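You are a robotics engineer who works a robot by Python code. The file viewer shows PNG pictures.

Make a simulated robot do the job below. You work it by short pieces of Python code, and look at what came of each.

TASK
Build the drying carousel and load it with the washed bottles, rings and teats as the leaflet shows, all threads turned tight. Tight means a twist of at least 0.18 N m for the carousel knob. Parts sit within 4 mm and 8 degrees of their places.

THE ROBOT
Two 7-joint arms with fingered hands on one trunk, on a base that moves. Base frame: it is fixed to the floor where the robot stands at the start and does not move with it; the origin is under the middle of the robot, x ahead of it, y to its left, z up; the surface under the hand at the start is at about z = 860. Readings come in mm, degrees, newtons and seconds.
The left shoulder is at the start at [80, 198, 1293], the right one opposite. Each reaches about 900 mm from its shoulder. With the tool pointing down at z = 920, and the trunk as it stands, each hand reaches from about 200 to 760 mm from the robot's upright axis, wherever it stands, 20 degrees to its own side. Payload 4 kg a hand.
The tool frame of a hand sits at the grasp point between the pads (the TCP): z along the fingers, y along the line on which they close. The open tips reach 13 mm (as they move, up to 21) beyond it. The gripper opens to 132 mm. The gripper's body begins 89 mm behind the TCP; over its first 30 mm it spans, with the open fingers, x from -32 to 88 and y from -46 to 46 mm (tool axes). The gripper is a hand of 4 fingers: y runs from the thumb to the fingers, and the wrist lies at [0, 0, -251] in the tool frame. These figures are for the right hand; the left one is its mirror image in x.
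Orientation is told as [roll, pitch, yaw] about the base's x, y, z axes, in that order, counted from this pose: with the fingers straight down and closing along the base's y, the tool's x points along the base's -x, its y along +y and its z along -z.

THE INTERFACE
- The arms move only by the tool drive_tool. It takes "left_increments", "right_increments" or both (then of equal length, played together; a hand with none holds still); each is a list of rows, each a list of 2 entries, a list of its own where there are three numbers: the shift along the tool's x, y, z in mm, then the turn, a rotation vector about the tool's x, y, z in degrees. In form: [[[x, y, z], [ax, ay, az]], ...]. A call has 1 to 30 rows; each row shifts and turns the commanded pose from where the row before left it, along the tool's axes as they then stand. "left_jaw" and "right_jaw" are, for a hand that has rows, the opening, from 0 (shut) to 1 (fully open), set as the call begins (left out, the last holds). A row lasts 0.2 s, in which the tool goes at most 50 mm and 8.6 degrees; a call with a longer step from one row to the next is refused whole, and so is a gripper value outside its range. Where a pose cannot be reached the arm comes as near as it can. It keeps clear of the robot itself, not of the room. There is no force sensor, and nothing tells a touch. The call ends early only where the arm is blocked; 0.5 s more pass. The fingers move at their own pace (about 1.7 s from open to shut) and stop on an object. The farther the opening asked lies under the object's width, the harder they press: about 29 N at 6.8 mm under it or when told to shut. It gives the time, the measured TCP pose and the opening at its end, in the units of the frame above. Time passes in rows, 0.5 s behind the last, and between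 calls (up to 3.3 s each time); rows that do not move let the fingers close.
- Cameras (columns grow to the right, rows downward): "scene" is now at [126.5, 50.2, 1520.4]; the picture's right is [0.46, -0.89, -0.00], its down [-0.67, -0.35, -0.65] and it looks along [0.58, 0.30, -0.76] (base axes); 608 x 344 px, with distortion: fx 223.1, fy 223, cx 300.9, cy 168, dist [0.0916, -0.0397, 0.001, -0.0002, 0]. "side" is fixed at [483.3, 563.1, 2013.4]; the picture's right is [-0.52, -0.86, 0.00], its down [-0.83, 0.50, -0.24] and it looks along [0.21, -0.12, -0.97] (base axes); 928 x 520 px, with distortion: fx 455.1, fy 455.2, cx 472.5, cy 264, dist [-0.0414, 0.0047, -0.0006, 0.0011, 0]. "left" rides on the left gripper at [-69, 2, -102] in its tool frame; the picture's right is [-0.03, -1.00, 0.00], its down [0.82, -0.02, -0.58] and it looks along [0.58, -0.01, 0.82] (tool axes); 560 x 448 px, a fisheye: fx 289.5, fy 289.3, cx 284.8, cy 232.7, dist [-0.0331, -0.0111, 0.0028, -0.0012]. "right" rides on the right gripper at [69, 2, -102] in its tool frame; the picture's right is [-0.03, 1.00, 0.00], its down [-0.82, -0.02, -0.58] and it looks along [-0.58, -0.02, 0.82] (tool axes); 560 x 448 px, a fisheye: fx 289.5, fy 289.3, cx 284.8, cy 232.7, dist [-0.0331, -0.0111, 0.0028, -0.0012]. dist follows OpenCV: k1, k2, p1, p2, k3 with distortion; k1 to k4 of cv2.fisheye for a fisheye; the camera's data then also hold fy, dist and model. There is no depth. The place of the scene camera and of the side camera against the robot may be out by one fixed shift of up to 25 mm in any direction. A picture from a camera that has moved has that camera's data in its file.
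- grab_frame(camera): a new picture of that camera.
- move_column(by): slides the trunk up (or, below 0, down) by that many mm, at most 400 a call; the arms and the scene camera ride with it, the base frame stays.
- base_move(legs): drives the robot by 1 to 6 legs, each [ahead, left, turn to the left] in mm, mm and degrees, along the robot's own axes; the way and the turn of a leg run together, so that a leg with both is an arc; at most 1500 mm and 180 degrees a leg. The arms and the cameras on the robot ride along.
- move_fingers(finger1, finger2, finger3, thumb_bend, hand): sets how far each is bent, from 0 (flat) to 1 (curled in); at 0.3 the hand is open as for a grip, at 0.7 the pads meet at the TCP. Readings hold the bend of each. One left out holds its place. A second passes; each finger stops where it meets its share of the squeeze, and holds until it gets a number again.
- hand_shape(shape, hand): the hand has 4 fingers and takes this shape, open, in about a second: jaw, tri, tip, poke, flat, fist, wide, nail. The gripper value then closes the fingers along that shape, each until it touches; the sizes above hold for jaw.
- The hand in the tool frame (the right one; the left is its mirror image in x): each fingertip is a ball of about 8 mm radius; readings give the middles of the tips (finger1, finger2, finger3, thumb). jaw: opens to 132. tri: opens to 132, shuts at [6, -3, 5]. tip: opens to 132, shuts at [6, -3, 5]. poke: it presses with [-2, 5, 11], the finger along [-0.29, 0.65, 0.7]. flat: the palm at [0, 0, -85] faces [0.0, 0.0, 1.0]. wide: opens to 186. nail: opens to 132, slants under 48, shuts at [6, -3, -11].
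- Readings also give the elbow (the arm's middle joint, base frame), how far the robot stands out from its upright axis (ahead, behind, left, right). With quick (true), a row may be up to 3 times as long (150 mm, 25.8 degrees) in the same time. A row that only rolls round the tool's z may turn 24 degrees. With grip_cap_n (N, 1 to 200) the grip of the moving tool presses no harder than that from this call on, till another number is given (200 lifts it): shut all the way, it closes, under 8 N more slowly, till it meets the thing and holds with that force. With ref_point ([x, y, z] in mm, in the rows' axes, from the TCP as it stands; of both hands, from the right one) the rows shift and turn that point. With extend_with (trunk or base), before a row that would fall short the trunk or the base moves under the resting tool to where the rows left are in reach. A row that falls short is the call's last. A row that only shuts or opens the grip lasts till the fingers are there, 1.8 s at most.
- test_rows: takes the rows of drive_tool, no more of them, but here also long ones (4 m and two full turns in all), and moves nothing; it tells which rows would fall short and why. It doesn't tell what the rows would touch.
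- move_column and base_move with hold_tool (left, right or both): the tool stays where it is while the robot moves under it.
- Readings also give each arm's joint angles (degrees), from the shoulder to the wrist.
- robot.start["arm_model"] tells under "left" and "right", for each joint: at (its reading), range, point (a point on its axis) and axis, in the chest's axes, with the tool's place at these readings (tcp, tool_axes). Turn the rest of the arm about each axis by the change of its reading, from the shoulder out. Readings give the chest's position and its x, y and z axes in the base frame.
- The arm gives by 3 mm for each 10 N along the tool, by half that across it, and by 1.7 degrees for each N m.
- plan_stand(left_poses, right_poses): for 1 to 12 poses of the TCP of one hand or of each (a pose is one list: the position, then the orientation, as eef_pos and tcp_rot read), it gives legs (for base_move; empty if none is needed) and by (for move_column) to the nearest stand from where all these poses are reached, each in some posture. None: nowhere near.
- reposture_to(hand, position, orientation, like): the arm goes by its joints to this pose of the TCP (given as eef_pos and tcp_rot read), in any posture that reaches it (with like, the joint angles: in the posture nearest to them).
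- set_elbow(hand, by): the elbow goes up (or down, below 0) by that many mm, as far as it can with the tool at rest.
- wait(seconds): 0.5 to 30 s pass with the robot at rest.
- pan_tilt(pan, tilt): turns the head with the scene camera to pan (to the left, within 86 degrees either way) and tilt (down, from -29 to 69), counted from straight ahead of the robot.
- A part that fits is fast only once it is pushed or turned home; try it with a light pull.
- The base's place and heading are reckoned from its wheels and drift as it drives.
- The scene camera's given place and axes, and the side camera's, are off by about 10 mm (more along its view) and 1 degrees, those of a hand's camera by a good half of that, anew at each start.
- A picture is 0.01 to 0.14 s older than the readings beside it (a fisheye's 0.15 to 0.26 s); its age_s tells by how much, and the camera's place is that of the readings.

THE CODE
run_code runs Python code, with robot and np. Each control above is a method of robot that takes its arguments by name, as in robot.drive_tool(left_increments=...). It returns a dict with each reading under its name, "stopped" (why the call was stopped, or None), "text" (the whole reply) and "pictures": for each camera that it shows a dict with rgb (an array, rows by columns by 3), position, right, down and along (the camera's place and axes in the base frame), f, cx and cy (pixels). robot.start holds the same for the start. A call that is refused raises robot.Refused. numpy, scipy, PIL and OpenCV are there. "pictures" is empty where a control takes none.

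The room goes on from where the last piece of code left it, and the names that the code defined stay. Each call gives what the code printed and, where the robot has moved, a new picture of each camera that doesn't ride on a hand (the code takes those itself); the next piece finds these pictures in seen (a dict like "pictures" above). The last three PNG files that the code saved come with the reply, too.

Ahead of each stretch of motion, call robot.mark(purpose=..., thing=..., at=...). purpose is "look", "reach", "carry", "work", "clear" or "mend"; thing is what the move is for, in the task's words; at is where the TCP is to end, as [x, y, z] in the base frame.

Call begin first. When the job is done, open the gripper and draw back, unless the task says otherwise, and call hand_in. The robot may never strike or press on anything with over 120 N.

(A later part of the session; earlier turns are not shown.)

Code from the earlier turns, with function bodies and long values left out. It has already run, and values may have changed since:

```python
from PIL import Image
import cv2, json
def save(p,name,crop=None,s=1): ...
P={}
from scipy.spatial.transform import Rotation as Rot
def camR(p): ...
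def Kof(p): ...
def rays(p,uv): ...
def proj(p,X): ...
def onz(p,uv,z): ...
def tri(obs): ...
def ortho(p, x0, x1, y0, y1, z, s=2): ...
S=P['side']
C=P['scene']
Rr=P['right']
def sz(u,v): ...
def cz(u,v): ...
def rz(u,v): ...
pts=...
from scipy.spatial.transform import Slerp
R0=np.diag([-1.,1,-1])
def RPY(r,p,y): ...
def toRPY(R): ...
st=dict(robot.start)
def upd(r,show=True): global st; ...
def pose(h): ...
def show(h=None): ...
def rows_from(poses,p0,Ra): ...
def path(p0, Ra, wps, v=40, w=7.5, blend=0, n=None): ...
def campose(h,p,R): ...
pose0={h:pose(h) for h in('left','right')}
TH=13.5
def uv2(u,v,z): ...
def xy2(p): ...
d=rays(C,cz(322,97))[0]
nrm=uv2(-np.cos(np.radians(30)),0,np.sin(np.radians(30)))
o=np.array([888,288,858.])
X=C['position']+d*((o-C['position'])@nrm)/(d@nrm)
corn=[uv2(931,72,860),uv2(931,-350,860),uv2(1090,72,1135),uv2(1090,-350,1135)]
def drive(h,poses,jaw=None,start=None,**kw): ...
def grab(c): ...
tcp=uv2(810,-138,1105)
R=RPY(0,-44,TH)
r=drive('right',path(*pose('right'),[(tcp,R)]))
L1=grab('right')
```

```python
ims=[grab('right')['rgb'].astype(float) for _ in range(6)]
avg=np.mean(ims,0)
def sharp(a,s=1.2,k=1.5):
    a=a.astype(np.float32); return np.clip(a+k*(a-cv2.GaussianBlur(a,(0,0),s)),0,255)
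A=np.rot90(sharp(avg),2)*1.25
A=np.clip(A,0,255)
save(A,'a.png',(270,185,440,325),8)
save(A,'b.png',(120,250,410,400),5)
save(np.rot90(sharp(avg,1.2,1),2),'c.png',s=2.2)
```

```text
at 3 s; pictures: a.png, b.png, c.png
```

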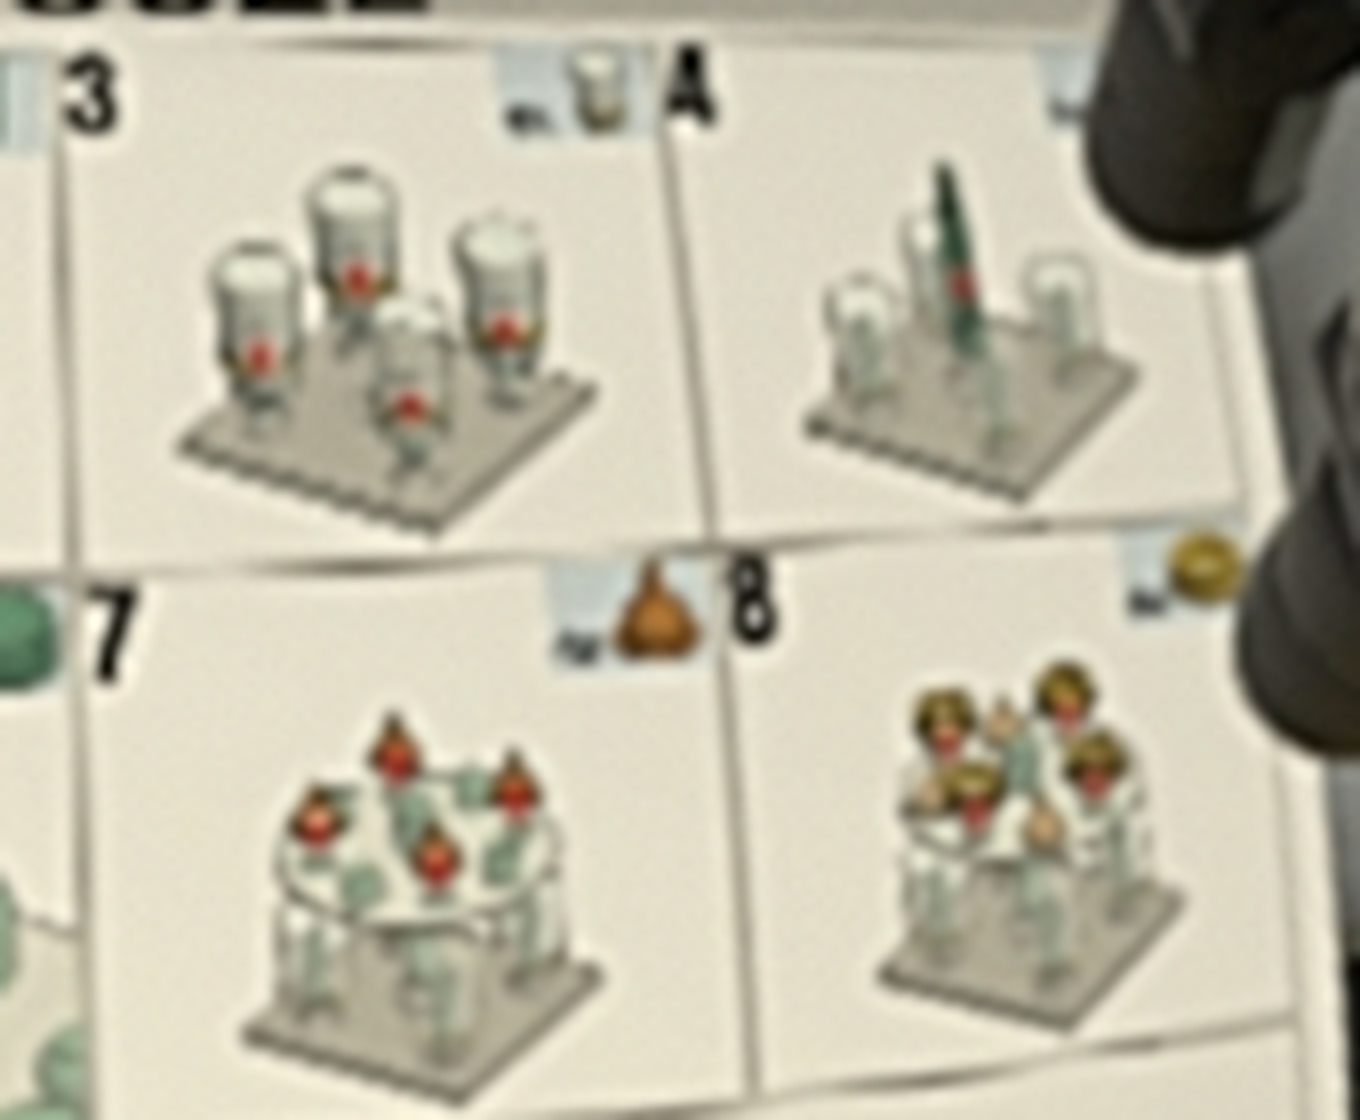

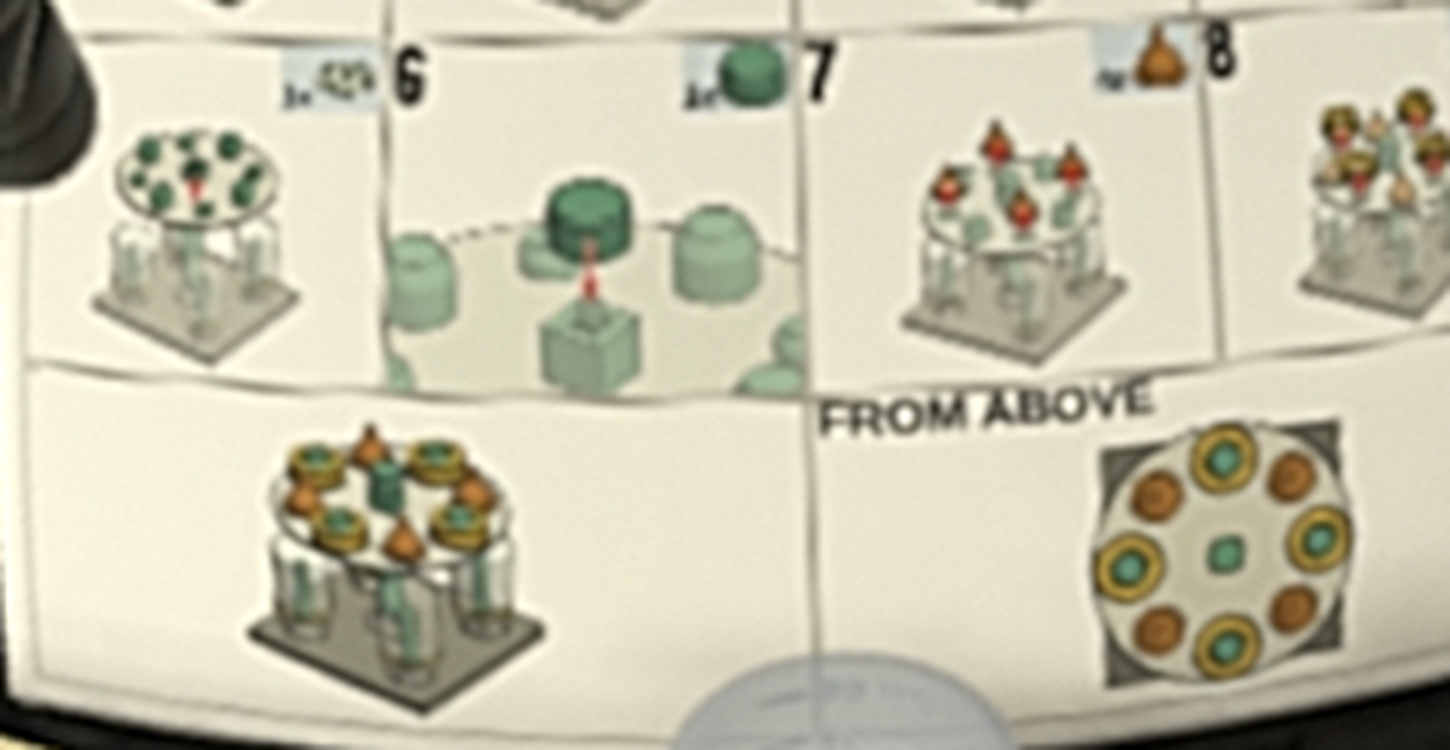

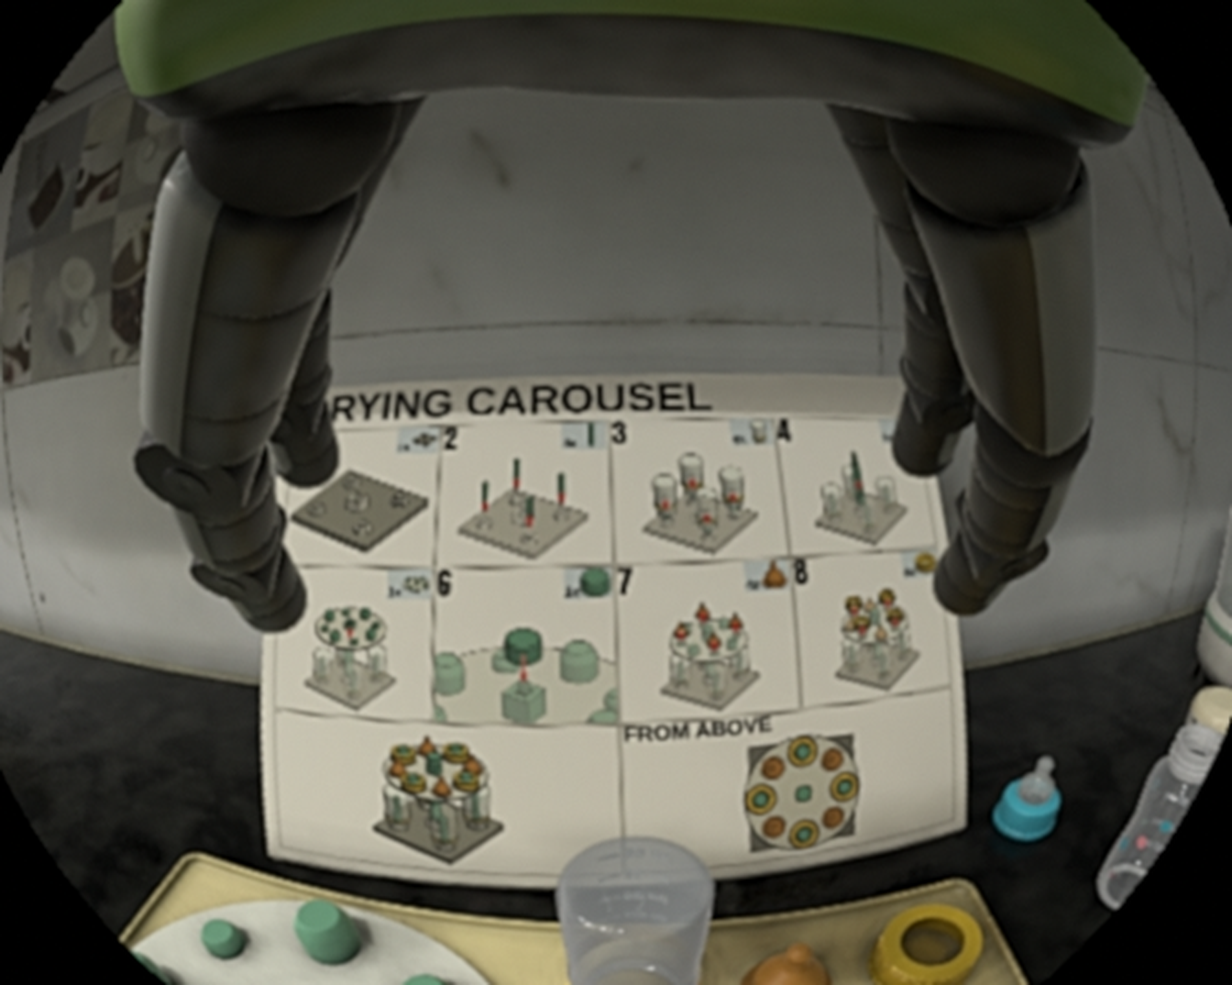

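```python
from scipy.optimize import least_squares
AM=robot.start['arm_model']
def fk(h,q,pts=False):
    m=AM[h]; R=np.eye(3); t=np.zeros(3); J=[]
    for i in range(7):
        a=np.array(m['axis'][i]); a/=np.linalg.norm(a); p=np.array(m['point'][i])
        J.append(R@p+t)
        Ri=Rot.from_rotvec(a*np.radians(q[i]-m['at'][i])).as_matrix()
        t=t+R@(p-Ri@p); R=R@Ri
    out=(R@np.array(m['tcp'])+t, R@np.array(m['tool_axes']).T)
    return out+(np.array(J),) if pts else out
print(fk('right',st['right_joint angles']))
def ik(h,p,R,q0):
    rg=np.array(AM[h]['range'])
    def f(q):
        a,b=fk(h,q); u,s,vt=np.linalg.svd(b); b=u@vt
        return np.r_[a-p,Rot.from_matrix(R.T@b).as_rotvec(degrees=True)*3,0.002*(q-q0)]
    s=least_squares(f,np.clip(q0,rg[:,0]+.1,rg[:,1]-.1),bounds=(rg[:,0],rg[:,1]),max_nfev=60)
    return s.x,np.linalg.norm(s.fun[:6])
q0=np.array(AM['right']['at'])
for dz in(-520,-450,-380,-300,-220,-150):
    out=[]
    for rr in (150,250,350,450,550,600,630,660,690):
        q,e=ik('right',np.array([76+rr,-199,dz]),RPY(0,0,0),q0); out.append(round(e))
    print(dz,out,q)
for y in(-90,-45,0,45,90,135,180,-135):
    print(y,'R',*ik('right',np.array([76+500,-199,-380]),RPY(0,0,y),q0),'L',*ik('left',np.array([76+500,199,-380]),RPY(0,0,y),np.array([0,54,28,35,105,160,0.])))
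for z in (200,300):
    print(z,onz(S,[(660,339),(640,342),(594,400),(592,420),(640,480)],z), onz(P['left'],[rz(720,262),rz(865,280),rz(680,300),rz(663,410),rz(920,335)],z))
```

```text
(array([ 813.2,   49. , -179. ]), array([[-0.7, -0.2,  0.7],
       [-0.2,  1. ,  0.2],
       [-0.7,  0. , -0.7]]))
-520 [0, 0, 0, 0, 0, 6, 23, 40, 58] [  0.   66.  -12.1  18.9 161.1  68.6  71.2]
-450 [0, 0, 0, 0, 0, 0, 8, 25, 42] [  0.   72.2 -12.1  18.9 157.   80.6  67. ]
-380 [0, 0, 0, 0, 0, 0, 0, 14, 32] [  0.   78.4 -12.1  18.9 152.7  91.7  62.7]
-300 [40, 21, 17, 0, 0, 0, 0, 8, 25] [ -0.   85.4 -12.1  18.9 147.7 103.2  57.8]
-220 [83, 63, 58, 20, 0, 0, 0, 8, 24] [ -0.   92.4 -12.1  18.9 142.7 113.2  52.8]
-150 [123, 96, 92, 45, 0, 0, 0, 12, 28] [ -0.   98.4 -12.1  18.9 138.7 120.6  48.8]
-90 R [  0.   22.3  25.6  70.  105.6 164.  105.7] 0.00017573500036822793 L [  0.4  22.5  25.1  70.3 105.8 164.  105.4] 0.00021161879854346698
-45 R [ -0.   22.3  25.6  70.  105.6 164.   60.7] 0.00015148882704222306 L [  0.4  22.5  25.1  70.3 105.8 164.  150.4] 0.00026017313992701295
0 R [ -0.   18.2  35.3  62.4 112.4 156.6  22.4] 0.00011578923311740304 L [   0.3    8.8   63.2   34.6  129.   136.  -141.4] 0.0002531748754943557
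45 R [ -0.   14.4  44.8  54.  118.3 149.8 -16.7] 0.00013944264127815353 L [   0.3   10.8   55.6   43.3  124.8  141.8 -100.6] 0.0001948918183943963
90 R [ -0.   11.5  53.4  45.7 123.2 143.6 -56.7] 0.00018899501090839996 L [  0.3  13.6  47.1  51.7 120.  147.9 -60.4] 0.00014388216604127672
135 R [ -0.    9.3  61.2  37.2 127.6 137.8 -97.4] 0.0002468539296523227 L [  0.3  17.1  37.8  60.1 114.4 154.5 -21. ] 0.00011347602420564952
180 R [   0.     7.9   68.2   28.4  131.5  132.2 -138.5] 0.0003090075715535381 L [  0.3  21.2  28.2  67.9 108.1 161.6  17.7] 0.0006581643307816801
-135 R [  0.   22.3  25.6  70.  105.6 164.  150.7] 0.00021650707509538895 L [  0.4  22.6  25.1  70.3 105.8 164.   60.4] 0.00017307302060864312
200 [[ 218.3 -146.5  200. ]
 [ 250.6  -71.2  200. ]
 [ 163.8  210.8  200. ]
 [ 106.9  259.1  200. ]
 [-164.7  227.4  200. ]] [[ 248.6  192.8  200. ]
 [ 250.3  -77.6  200. ]
 [ 177.8  252.   200. ]
 [ -30.4  259.4  200. ]
 [ 162.4 -229.   200. ]]
300 [[ 232.9 -107.4  300. ]
 [ 263.5  -36.2  300. ]
 [ 181.4  230.2  300. ]
 [ 127.7  275.9  300. ]
 [-128.9  245.9  300. ]] [[ 273.8  220.3  300. ]
 [ 275.3  -19.6  300. ]
 [ 211.   272.9  300. ]
 [  26.2  279.5  300. ]
 [ 197.3 -154.   300. ]]
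at 3 s; pictures: none, as the robot has not moved
```

```python
def f2(X): return np.array([xy2(x) for x in np.atleast_2d(X)])
print('edge left cam',f2(onz(P['left'],[rz(100,340),rz(300,237),rz(560,163),rz(800,138),rz(1050,159)],860)))
print('edge right cam',f2(onz(P['right'],[rz(130,262),rz(400,125),rz(620,62),rz(850,46)],860)))
print('edge side',f2(onz(S,[(365,518),(470,410),(569,310),(740,121)],860)))
print('kettle',f2(onz(S,[(255,420),(250,470),(215,488)],950)),f2(onz(S,[(172,460),(235,420)],1080)))
print('jar',[ (xy2(x),e) for x,e in [tri([(S,np.array([424,277])),(C,np.array([263,117]))])]])
print('floor line',f2(onz(C,[(243,254),(362,282),(160,232),(60,207)],0)))
save(C,'scene.png',(0,90,420,300),3)
```

```text
edge left cam [[542.2 587.8 860. ]
 [544.2 436.8 860. ]
 [542.9 323.4 860. ]
 [541.  226.1 860. ]
 [537.8  74.4 860. ]]
edge right cam [[ 526.1 -413.7  860. ]
 [ 532.3 -197.9  860. ]
 [ 532.7  -79.4  860. ]
 [ 535.8   51.5  860. ]]
edge side [[ 547.1  841.   860. ]
 [ 548.5  495.8  860. ]
 [ 544.8  144.5  860. ]
 [ 563.8 -611.   860. ]]
kettle [[ 875.4  853.1  950. ]
 [ 800.7  928.1  950. ]
 [ 825.7 1008.5  950. ]] [[ 898.2  969.5 1080. ]
 [ 869.9  831.  1080. ]]
jar [(array([844.3, 357.4, 955.7]), [array([-0.2,  0.9]), array([ 0.5, -0.2])])]
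floor line [[ 582.7  530.     0. ]
 [ 605.9 -249.1    0. ]
 [ 594.5 1156.4    0. ]
 [ 600.7 1996.7    0. ]]
at 3 s; pictures: scene.png
```

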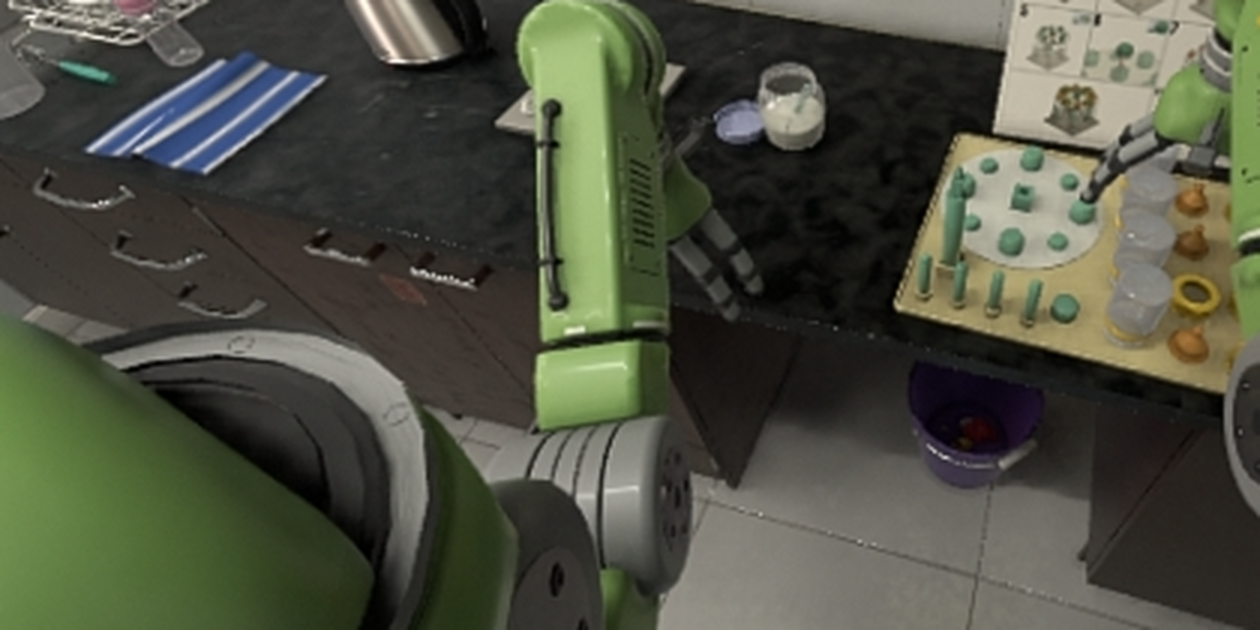

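```python
def Rz(a): return Rot.from_euler('z',a,degrees=True).as_matrix()
def drive2(pl,pr,jl=None,jr=None,sl=None,sr=None,**kw):
    rl=rows_from(pl,*(sl or pose('left'))); rr=rows_from(pr,*(sr or pose('right')))
    n=max(len(rl),len(rr)); Z=[[0,0,0],[0,0,0]]
    rl+= [Z]*(n-len(rl)); rr+=[Z]*(n-len(rr))
    for i in range(0,n,30):
        a=dict(left_increments=rl[i:i+30],right_increments=rr[i:i+30])
        if jl is not None:a['left_jaw']=float(jl)
        if jr is not None:a['right_jaw']=float(jr)
        r=upd(robot.drive_tool(**a,**kw))
        if r.get('stopped'): break
    return r
def leg_to(u,v,hd=TH):
    x,y,h=st['robot x, y, heading']; t=uv2(u,v,0); d=Rz(-h)@(t-np.array([x,y,0])); dth=hd-h
    if abs(dth)<0.3: dth=0
    a=np.radians(dth); d=Rz(-dth/2)@d/np.sinc(a/2/np.pi)
    return [float(d[0]),float(d[1]),float(dth)]
def pre(p,R,u,v):
    # pose to hold now, so that it becomes (p,R) once the base stands at (u,v)
    x,y,h=st['robot x, y, heading']; M=Rz(h-TH)
    return np.array([x,y,0])+M@(p-uv2(u,v,0)),M@R
RL=RPY(0,0,TH-180);RR=RPY(0,0,TH)
A0=(255,60)
tl=uv2(590,150,1070);tr=uv2(660,-130,1075)
robot.mark(purpose='reach',thing='pegs',at=tl.tolist())
upd(robot.move_column(by=70)); show()
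pl,Rl=pre(tl,RL,*A0);pr,Rr_=pre(tr,RR,*A0)
p0,Ra=pose('left')
PL=path(p0,Ra,[((p0+pl)/2+np.array([20,0,0]),RPY(0,0,-90)),(pl,Rl)],w=8)
PR=path(*pose('right'),[(pr,Rr_)],n=len(PL))
print(len(PL),pl,pr)
print(robot.test_rows(left_increments=rows_from(PL,*pose('left')),right_increments=rows_from(PR,*pose('right')))['text'])
```

```text
left [403.1, 435.7, 1054.6] [-0.2, 0.2, 0.0] w 131.9 q [36.5, -20.5, 95.8, 42.9, 105.8, 163.9, 159.2] el [172.5, 265.7, 1200.1]
right [818.6, 52.3, 1175.3] [0.4, -44.1, 13.1] w 131.7 q [-20.0, 62.4, 2.4, 53.5, 149.6, 88.4, 70.2] el [376.5, -91.4, 1245.4]
t 4.2 base [-3.5, -3.9, -0.1] chest [3.7, 1.8, 1361.7]
24 [ 331.7   85.5 1070. ] [ 401.2 -194.6 1075. ]
left hand would fall short: row 1, 2, 3, 4, 6, 8, 13 (row 1: joint 3, 6 at its end (1 is at the shoulder); short by 5.0 mm and 2.0 degrees; the last pose is in reach with the trunk moved by 50.0 mm; with extend_with the robot looks for a place from which the rows are in reach)
right hand would fall short: row 19, 20, 21, 22, 23, 24 (row 19: joint 3, 6 at its end (1 is at the shoulder); short by 6.0 mm and 1.0 degrees; no clear posture reaches the last pose from here; it does with the base -141.0 mm ahead and 141.0 to the left; it does with the tool turned by [0.0, -15.0, 0.0] degrees about the base axes; with extend_with the robot looks for a place from which the rows are in reach)
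left fingertips at the last pose, as now bent (base frame): [[313.0, 11.0, 1065.0], [349.0, 11.0, 1065.0], [349.0, 159.0, 1066.0], [313.0, 159.0, 1066.0]]
right fingertips at the last pose, as now bent (base frame): [[384.0, -122.0, 1072.0], [420.0, -122.0, 1072.0], [420.0, -270.0, 1073.0], [384.0, -270.0, 1073.0]]
at 4 s; pictures: scene, side
```

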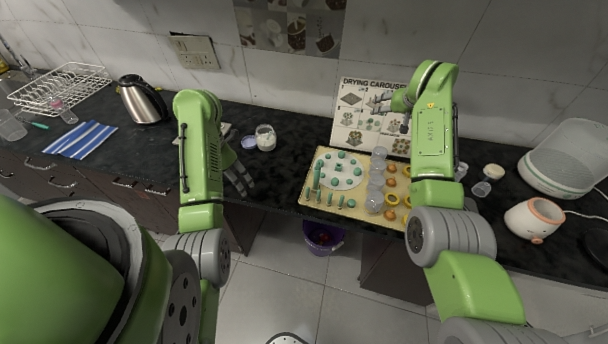

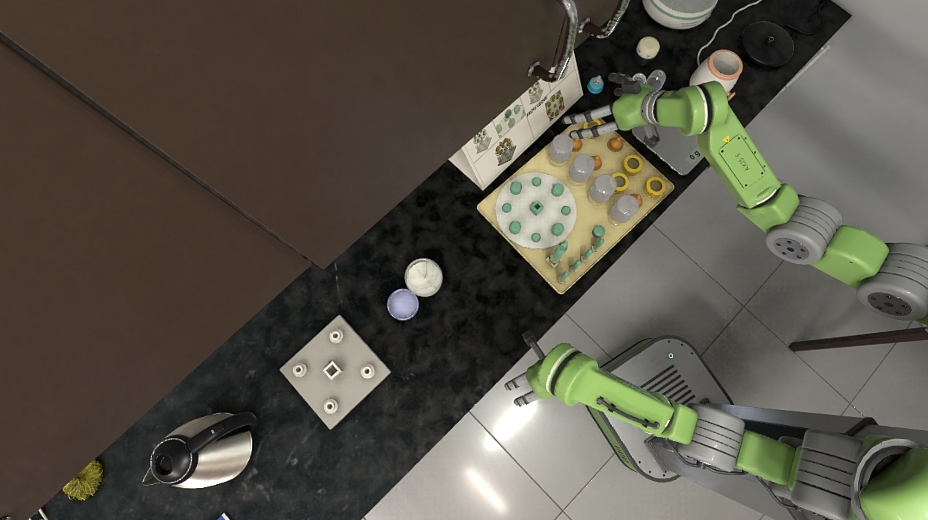

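```python
def check(h,poses,start=None):
    rows=rows_from(poses,*(start or pose(h)))[:30]
    t=robot.test_rows(**{h+'_increments':rows})['text']
    ok='every row is in reach' in t
    if not ok: print(h,t.split('\n')[0])
    return ok
tl=uv2(575,165,1020);tr=uv2(715,-130,1045)
pl,Rl=pre(tl,RL,*A0);pr,Rr_=pre(tr,RR,*A0)
p0,Ra=pose('left')
PL=path(p0,Ra,[((p0+pl)/2+np.array([30,0,-15]),RPY(0,0,-90)),(pl,Rl)],w=8)
PR=path(*pose('right'),[(pr,Rr_)],n=len(PL))
if check('left',PL)&check('right',PR):
    robot.mark(purpose='reach',thing='pegs',at=tl.tolist())
    drive2(PL,PR); show()
    lg=leg_to(*A0); print(lg)
    upd(robot.base_move(legs=[lg])); show(); print(xy2(st['robot x, y, heading']))
    IL=grab('left');IR=grab('right')
    save(np.rot90(IL['rgb'],2),'l.png',s=2);save(np.rot90(IR['rgb'],2),'r.png',s=2)
```

```text
left left hand would fall short: row 2, 11, 12, 13, 14, 15, 16 (row 2: joint 3, 6 at its end (1 is at the shoulder); short by 8.0 mm and 4.0 degrees; another posture of the arm reaches the last pose; with extend_with the robot looks for a place from which the rows are in reach)
right right hand would fall short: row 24 (row 24: joint 3, 6 at its end (1 is at the shoulder); short by 8.0 mm and 1.0 degrees; the last pose is in reach with the trunk moved by 50.0 mm; with extend_with the robot looks for a place from which the rows are in reach)
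at 4 s; pictures: scene, side
```

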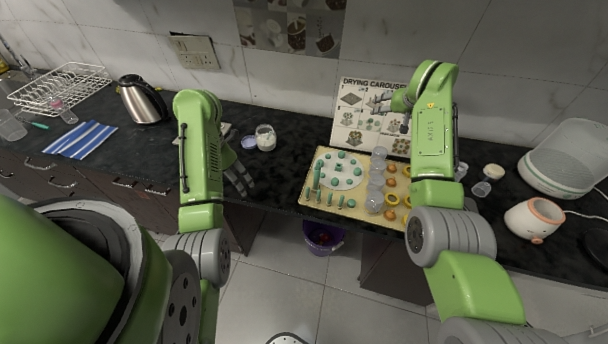

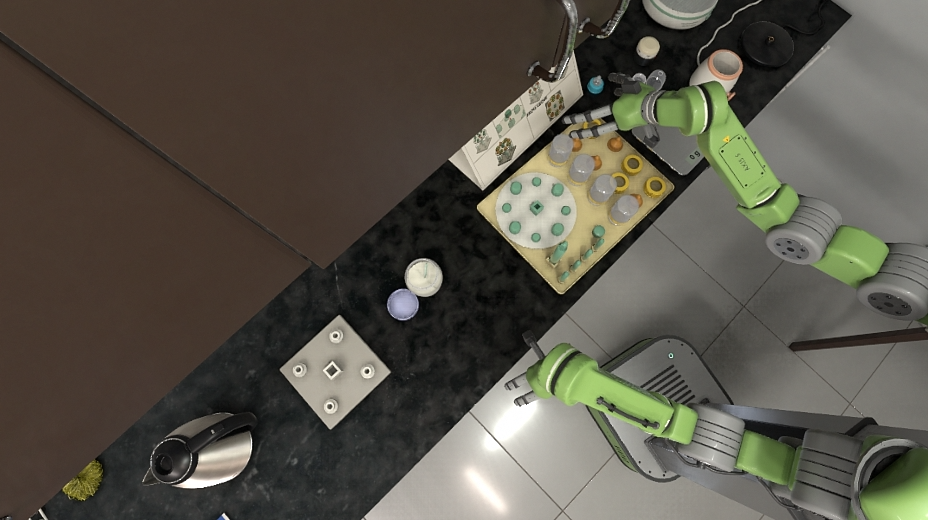

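```python
def env(rr,mg=2):
    # tool-down envelope in the arm plane
    ok=[]
    rg=np.array(AM['right']['range'],float); old=AM['right']['range']
    AM['right']['range']=(rg+np.array([mg,-mg])).tolist()
    for dz in range(-620,-60,20):
        q,e=ik('right',np.array([76+rr,-199,dz]),RPY(0,0,0),np.array([0,30,30,50,120,150,30.]))
        if e<1: ok.append(dz)
    AM['right']['range']=old
    return (min(ok),max(ok)) if ok else None
for rr in(200,260,300,340,380,420,460,500,540,580,600,620): print(rr,env(rr))
```

```text
200 (-620, -380)
260 (-620, -360)
300 (-620, -360)
340 (-620, -360)
380 (-620, -340)
420 (-620, -300)
460 (-620, -260)
500 (-620, -200)
540 (-600, -180)
580 (-540, -120)
600 (-480, -80)
620 (-440, -80)
at 4 s; pictures: none, as the robot has not moved
```

```python
tl=uv2(575,165,995);tr=uv2(750,-130,1030)
pl,Rl=pre(tl,RL,*A0);pr,Rr_=pre(tr,RR,*A0)
p0,Ra=pose('left')
PL=path(p0,Ra,[(np.array([405,400,1005.]),RPY(0,0,-40)),(np.array([385,250,995.]),RPY(0,0,-110)),(pl,Rl)],w=8,blend=2)
PR=path(*pose('right'),[(pr,Rr_)],n=len(PL))
if check('left',PL)&check('right',PR):
    robot.mark(purpose='reach',thing='pegs',at=tl.tolist())
    drive2(PL,PR); show()
    lg=leg_to(*A0); print(lg)
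    upd(robot.base_move(legs=[lg])); show(); print(xy2(st['robot x, y, heading']))
    IL=grab('left');IR=grab('right')
    save(np.rot90(IL['rgb'],2),'l.png',s=2);save(np.rot90(IR['rgb'],2),'r.png',s=2)
```

```text
left left hand would fall short: row 12, 14, 15, 16, 17, 18 (row 12: the arm would meet the robot's body; short by 16.0 mm and 7.0 degrees; another posture of the arm reaches the last pose; with extend_with the robot looks for a place from which the rows are in reach)
at 4 s; pictures: scene, side
```

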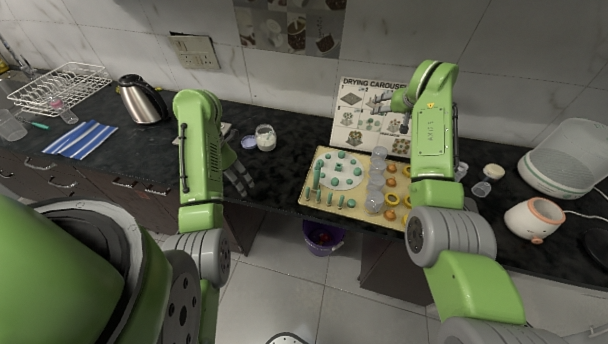

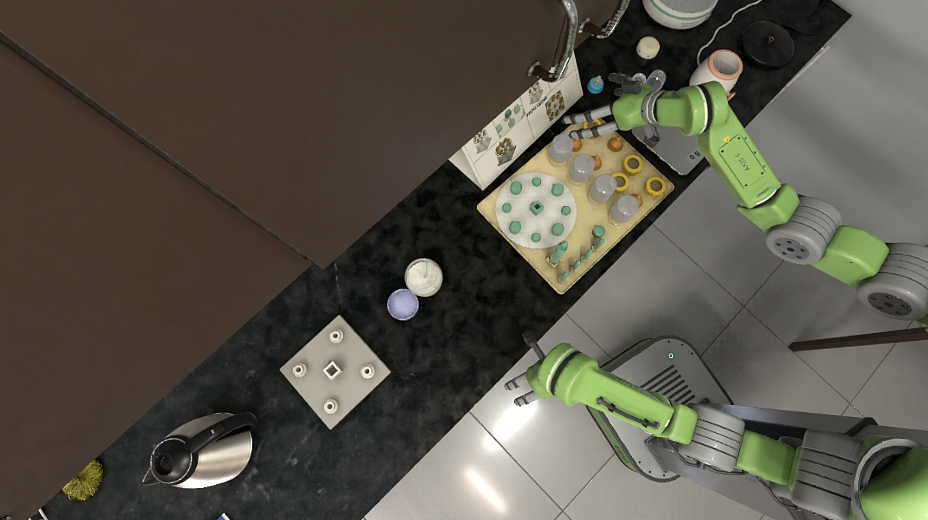

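```python
A0=(130,50)
tl=uv2(585,175,1010);tr=uv2(640,-125,1030)
pl,Rl=pre(tl,RL,*A0);pr,Rr_=pre(tr,RR,*A0)
p0,Ra=pose('left')
PL=path(p0,Ra,[(np.array([440,385,1020.]),RPY(0,0,-40)),(np.array([460,250,1012.]),RPY(0,0,-110)),(pl,Rl)],w=8,blend=2)
PR=path(*pose('right'),[(pr,Rr_)],n=len(PL))
if check('left',PL)&check('right',PR):
    robot.mark(purpose='reach',thing='pegs',at=tl.tolist())
    drive2(PL,PR); show()
    lg=leg_to(*A0); print(lg)
    upd(robot.base_move(legs=[lg])); show(); print(xy2(st['robot x, y, heading']))
    IL=grab('left');IR=grab('right')
    save(np.rot90(IL['rgb'],2),'l.png',s=2);save(np.rot90(IR['rgb'],2),'r.png',s=2)
```

```text
left [452.2, 120.3, 1011.8] [-0.2, 0.2, -180.1] w 131.9 q [-12.0, -26.3, 81.5, 59.0, 117.0, 151.0, 39.2] el [163.1, 178.8, 1171.0]
right [507.7, -181.2, 1032.9] [-0.3, 0.0, -0.1] w 131.7 q [-2.3, -8.1, 68.5, 58.0, 104.4, 165.1, 17.0] el [219.0, -191.8, 1168.3]
t 10.2 base [-3.5, -3.9, -0.1] chest [2.8, 0.6, 1389.5]
[127.39529149323604, 68.66689711826425, 13.6]
left [532.7, 304.8, 1011.9] [-0.2, 0.2, -166.7] w 131.9 q [-12.0, -26.4, 81.5, 59.1, 117.0, 151.0, 39.2] el [235.2, 298.3, 1174.2]
right [656.1, 24.2, 1032.4] [-0.3, 0.1, 13.1] w 131.7 q [-2.3, -8.3, 68.8, 58.0, 104.4, 165.1, 17.0] el [377.2, -56.8, 1171.1]
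t 12.2 base [123.6, 81.6, 13.3] chest [122.7, 84.6, 1388.8]
[139.2  50.5  13.3]
at 12 s; pictures: scene, side, l.png, r.png
```

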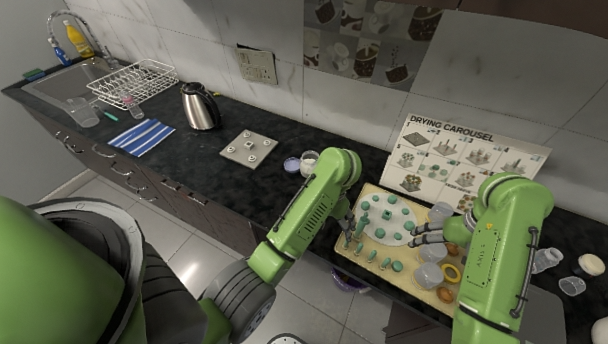

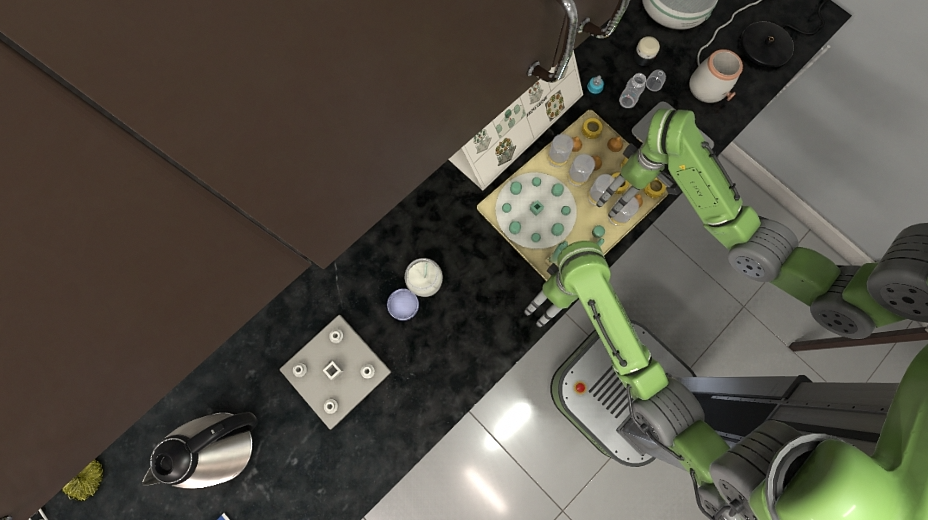

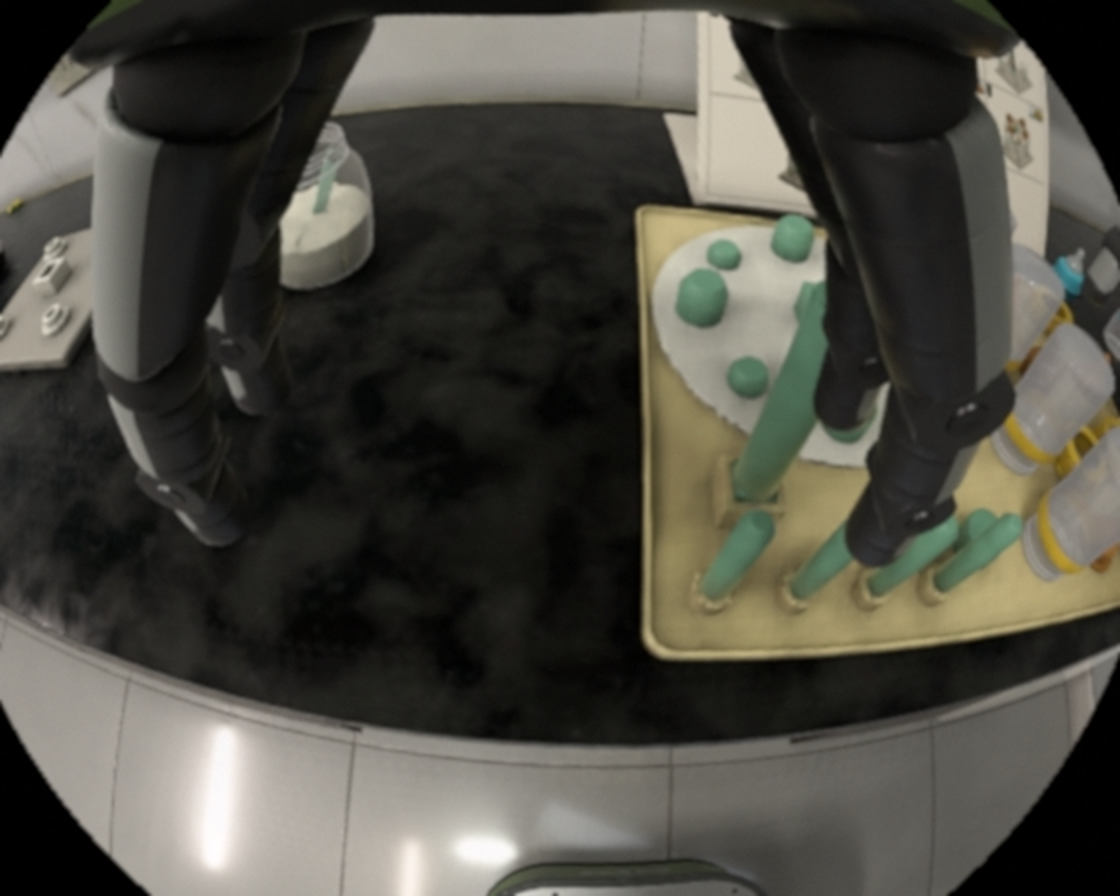

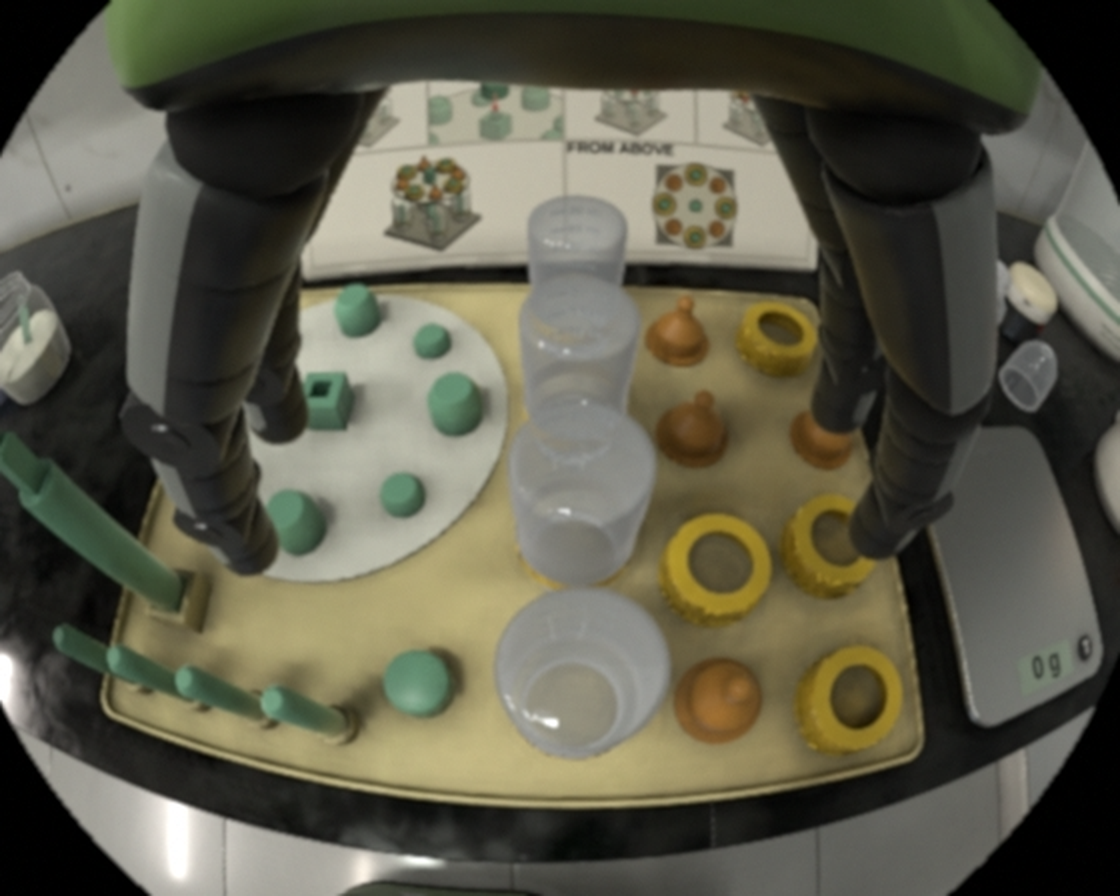

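```python
DB={}
def snap(h,name,n=3):
    rs=[robot.grab_frame(camera=h) for _ in range(n)]
    p=dict(rs[-1]['pictures'][h]); p['rgb']=np.mean([r['pictures'][h]['rgb'].astype(np.float32) for r in rs],0)
    p['h']=h; p['tp'],p['tR']=pose(h); p['tips']=np.array(st[h+'_fingertips']); p['base']=list(st['robot x, y, heading']); p['w']=st[h+'_grip_width']
    DB[name]=p; return p
IL=snap('left','L_a');IR=snap('right','R_a')
print(robot.grab_frame(camera='left')['text'])
for p in (IL,IR): print(p['tR'].T@(p['position']-p['tp']), np.round(p['tR'].T@camR(p),4).tolist())
def sphere_sil(p,c,r,n=40):
    d=c-p['position']; D=np.linalg.norm(d); d=d/D
    a=np.cross(d,[0.3,0.5,1]);a/=np.linalg.norm(a);b=np.cross(d,a)
    t=np.linspace(0,2*np.pi,n)
    return c-d*r*r/D+r*np.sqrt(1-r*r/D/D)*(np.outer(np.cos(t),a)+np.outer(np.sin(t),b))
def view(p,name,curves=(),crop=None,s=2,gain=1,gam=1,ret=False):
    # upright view of a hand camera; crop in upright pixel coords
    im=np.clip(255*(np.asarray(p['rgb'],np.float32)*gain/255)**gam,0,255); H,W=im.shape[:2]
    hand=p['model']=='fisheye'
    if hand: im=np.rot90(im,2)
    x0,y0,x1,y1=[int(v) for v in (crop or (0,0,W,H))]
    im=np.array(Image.fromarray(im.astype(np.uint8)).crop((x0,y0,x1,y1)).resize((int((x1-x0)*s),int((y1-y0)*s)),Image.BICUBIC))
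    for c in curves:
        uv=proj(p,c)
        if hand: uv=np.array([W-1,H-1])-uv
        uv=(uv-[x0,y0]+.5)*s-.5
        if len(uv)==1: cv2.drawMarker(im,tuple(int(round(v)) for v in uv[0]),(255,0,0),cv2.MARKER_CROSS,9,1)
        else: cv2.polylines(im,[np.round(uv*16).astype(np.int32)],False,(255,0,0),1,cv2.LINE_AA,4)
    if ret: return im
    Image.fromarray(im).save(name)
def tipcurves(p,r=8): return [sphere_sil(p,p['tp']+p['tR']@t,r) for t in p['tips']]
robot.mark(purpose='reach',thing='peg',at=uv2(590,105,918).tolist())
r=upd(robot.hand_shape(shape='tip',hand='left')); print(st['left_fingertips'],st['left_bend'],st['left_grip_width'])
IL2=snap('left','L_b')
view(IR,'r.png',tipcurves(IR),(40,150,500,320),3,gam=.7)
view(IL2,'l.png',tipcurves(IL2),None,2,gam=.6)
```

```text
taken
[ -68.9    2.6 -102.6] [[-0.027, 0.816, 0.5775], [-0.9996, -0.0218, -0.0159], [-0.0004, -0.5777, 0.8163]]
[  69.2    2.3 -101.3] [[-0.0247, -0.8158, -0.5778], [0.9997, -0.0208, -0.0134], [-0.0011, -0.5779, 0.8161]]
[[-18.2, 74.4, 4.8], [18.2, 73.3, 4.9], [18.0, -73.9, 5.0], [-17.5, -74.4, 4.3]] [0.3, 0.3, 0.3, 0.3] 131.9
at 13 s; pictures: scene, side, r.png, l.png
```

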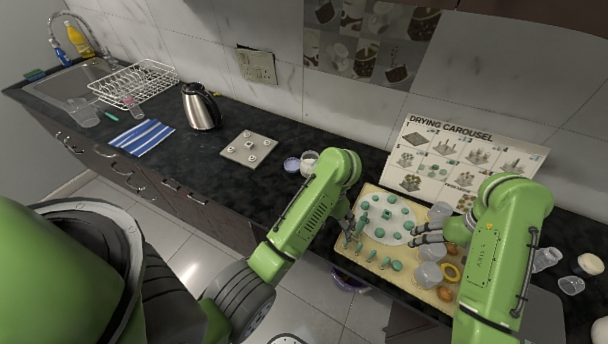

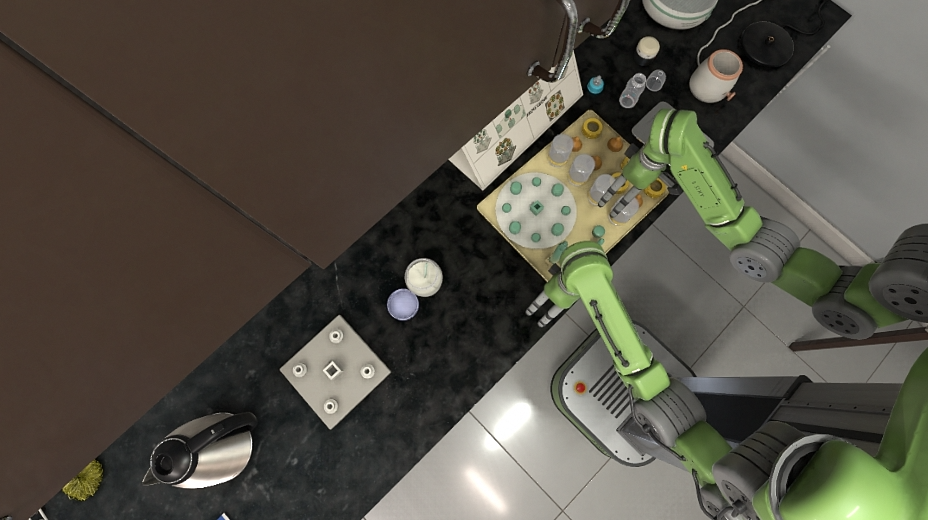

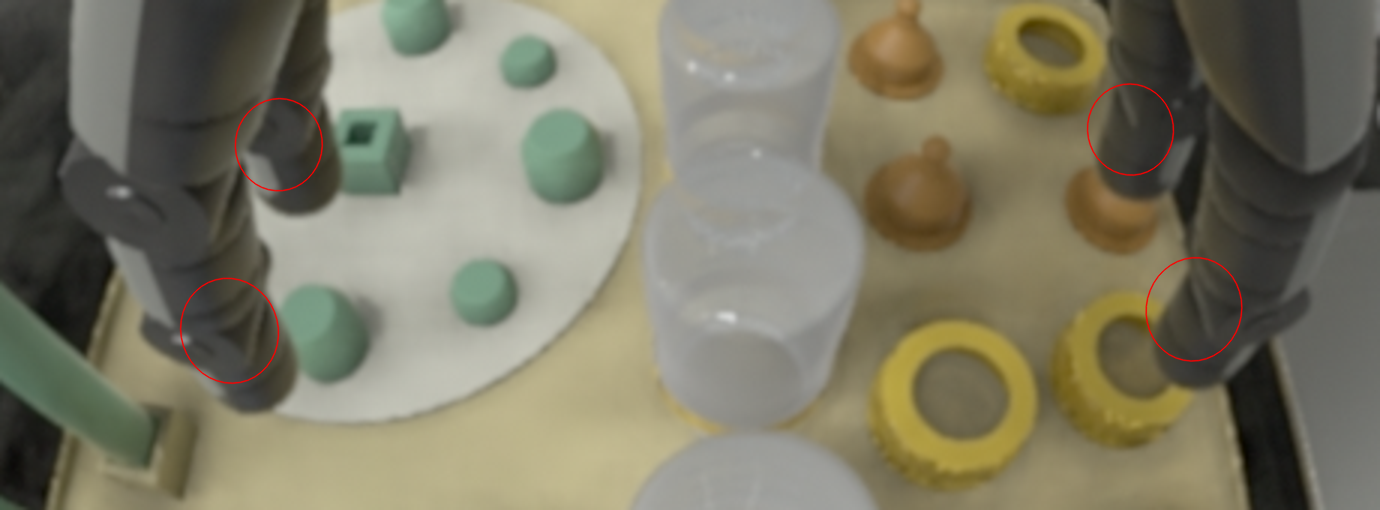

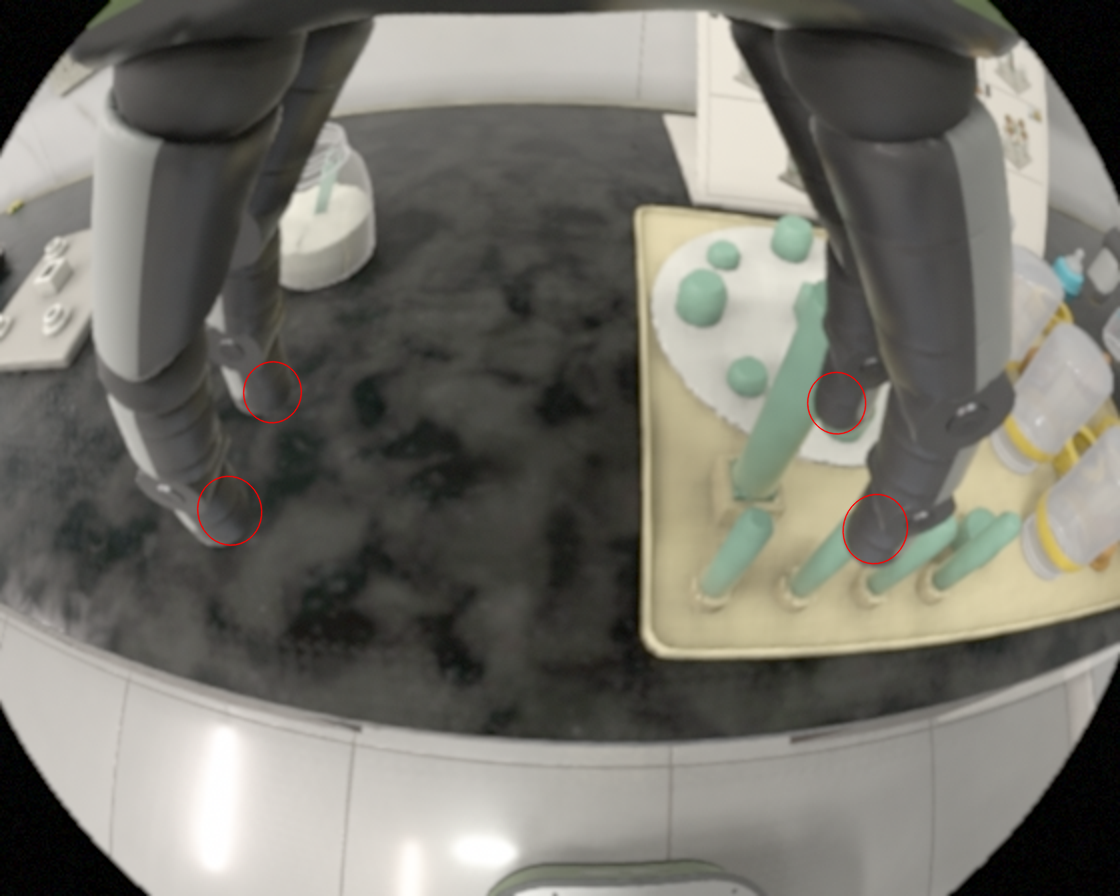

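```python
upd(robot.hand_shape(shape='jaw',hand='left'))
tl=uv2(585,107,965);tr=uv2(585,-75,1000)
PL=path(*pose('left'),[(tl,RL)],v=18);PR=path(*pose('right'),[(tr,RR)],n=len(PL))
if check('left',PL)&check('right',PR):
    robot.mark(purpose='reach',thing='peg',at=uv2(589,105,918).tolist())
    drive2(PL,PR,jl=0.21,jr=0.21); show()
    print(st['left_fingertips'],st['left_bend'],st['right_fingertips'],st['right_bend'])
    IL=snap('left','L_c');IR=snap('right','R_c')
    view(IL,'l.png',tipcurves(IL),None,2,gam=.7);view(IR,'r.png',tipcurves(IR),None,2,gam=.7)
```

```text
left [542.8, 241.1, 965.9] [0.2, -0.1, -166.6] w 26.7 q [-20.8, -18.8, 66.0, 63.6, 123.2, 144.0, 54.0] el [247.5, 281.0, 1142.8]
right [585.4, 64.8, 998.4] [0.1, 0.1, 13.7] w 25.9 q [-11.2, -19.8, 64.8, 73.4, 105.0, 164.9, 25.8] el [323.2, -54.0, 1137.4]
t 16.4 base [123.4, 81.5, 13.2] chest [122.6, 82.5, 1388.7]
[[-17.9, 18.9, 5.8], [17.4, 19.5, 5.2], [18.0, -18.9, 5.5], [-17.6, -22.0, 4.8]] [0.63, 0.63, 0.63, 0.61] [[18.1, 18.7, 5.2], [-18.1, 18.5, 5.4], [-18.1, -19.1, 4.8], [17.3, -20.7, 5.0]] [0.63, 0.63, 0.63, 0.62]
at 16 s; pictures: scene, side, l.png, r.png
```

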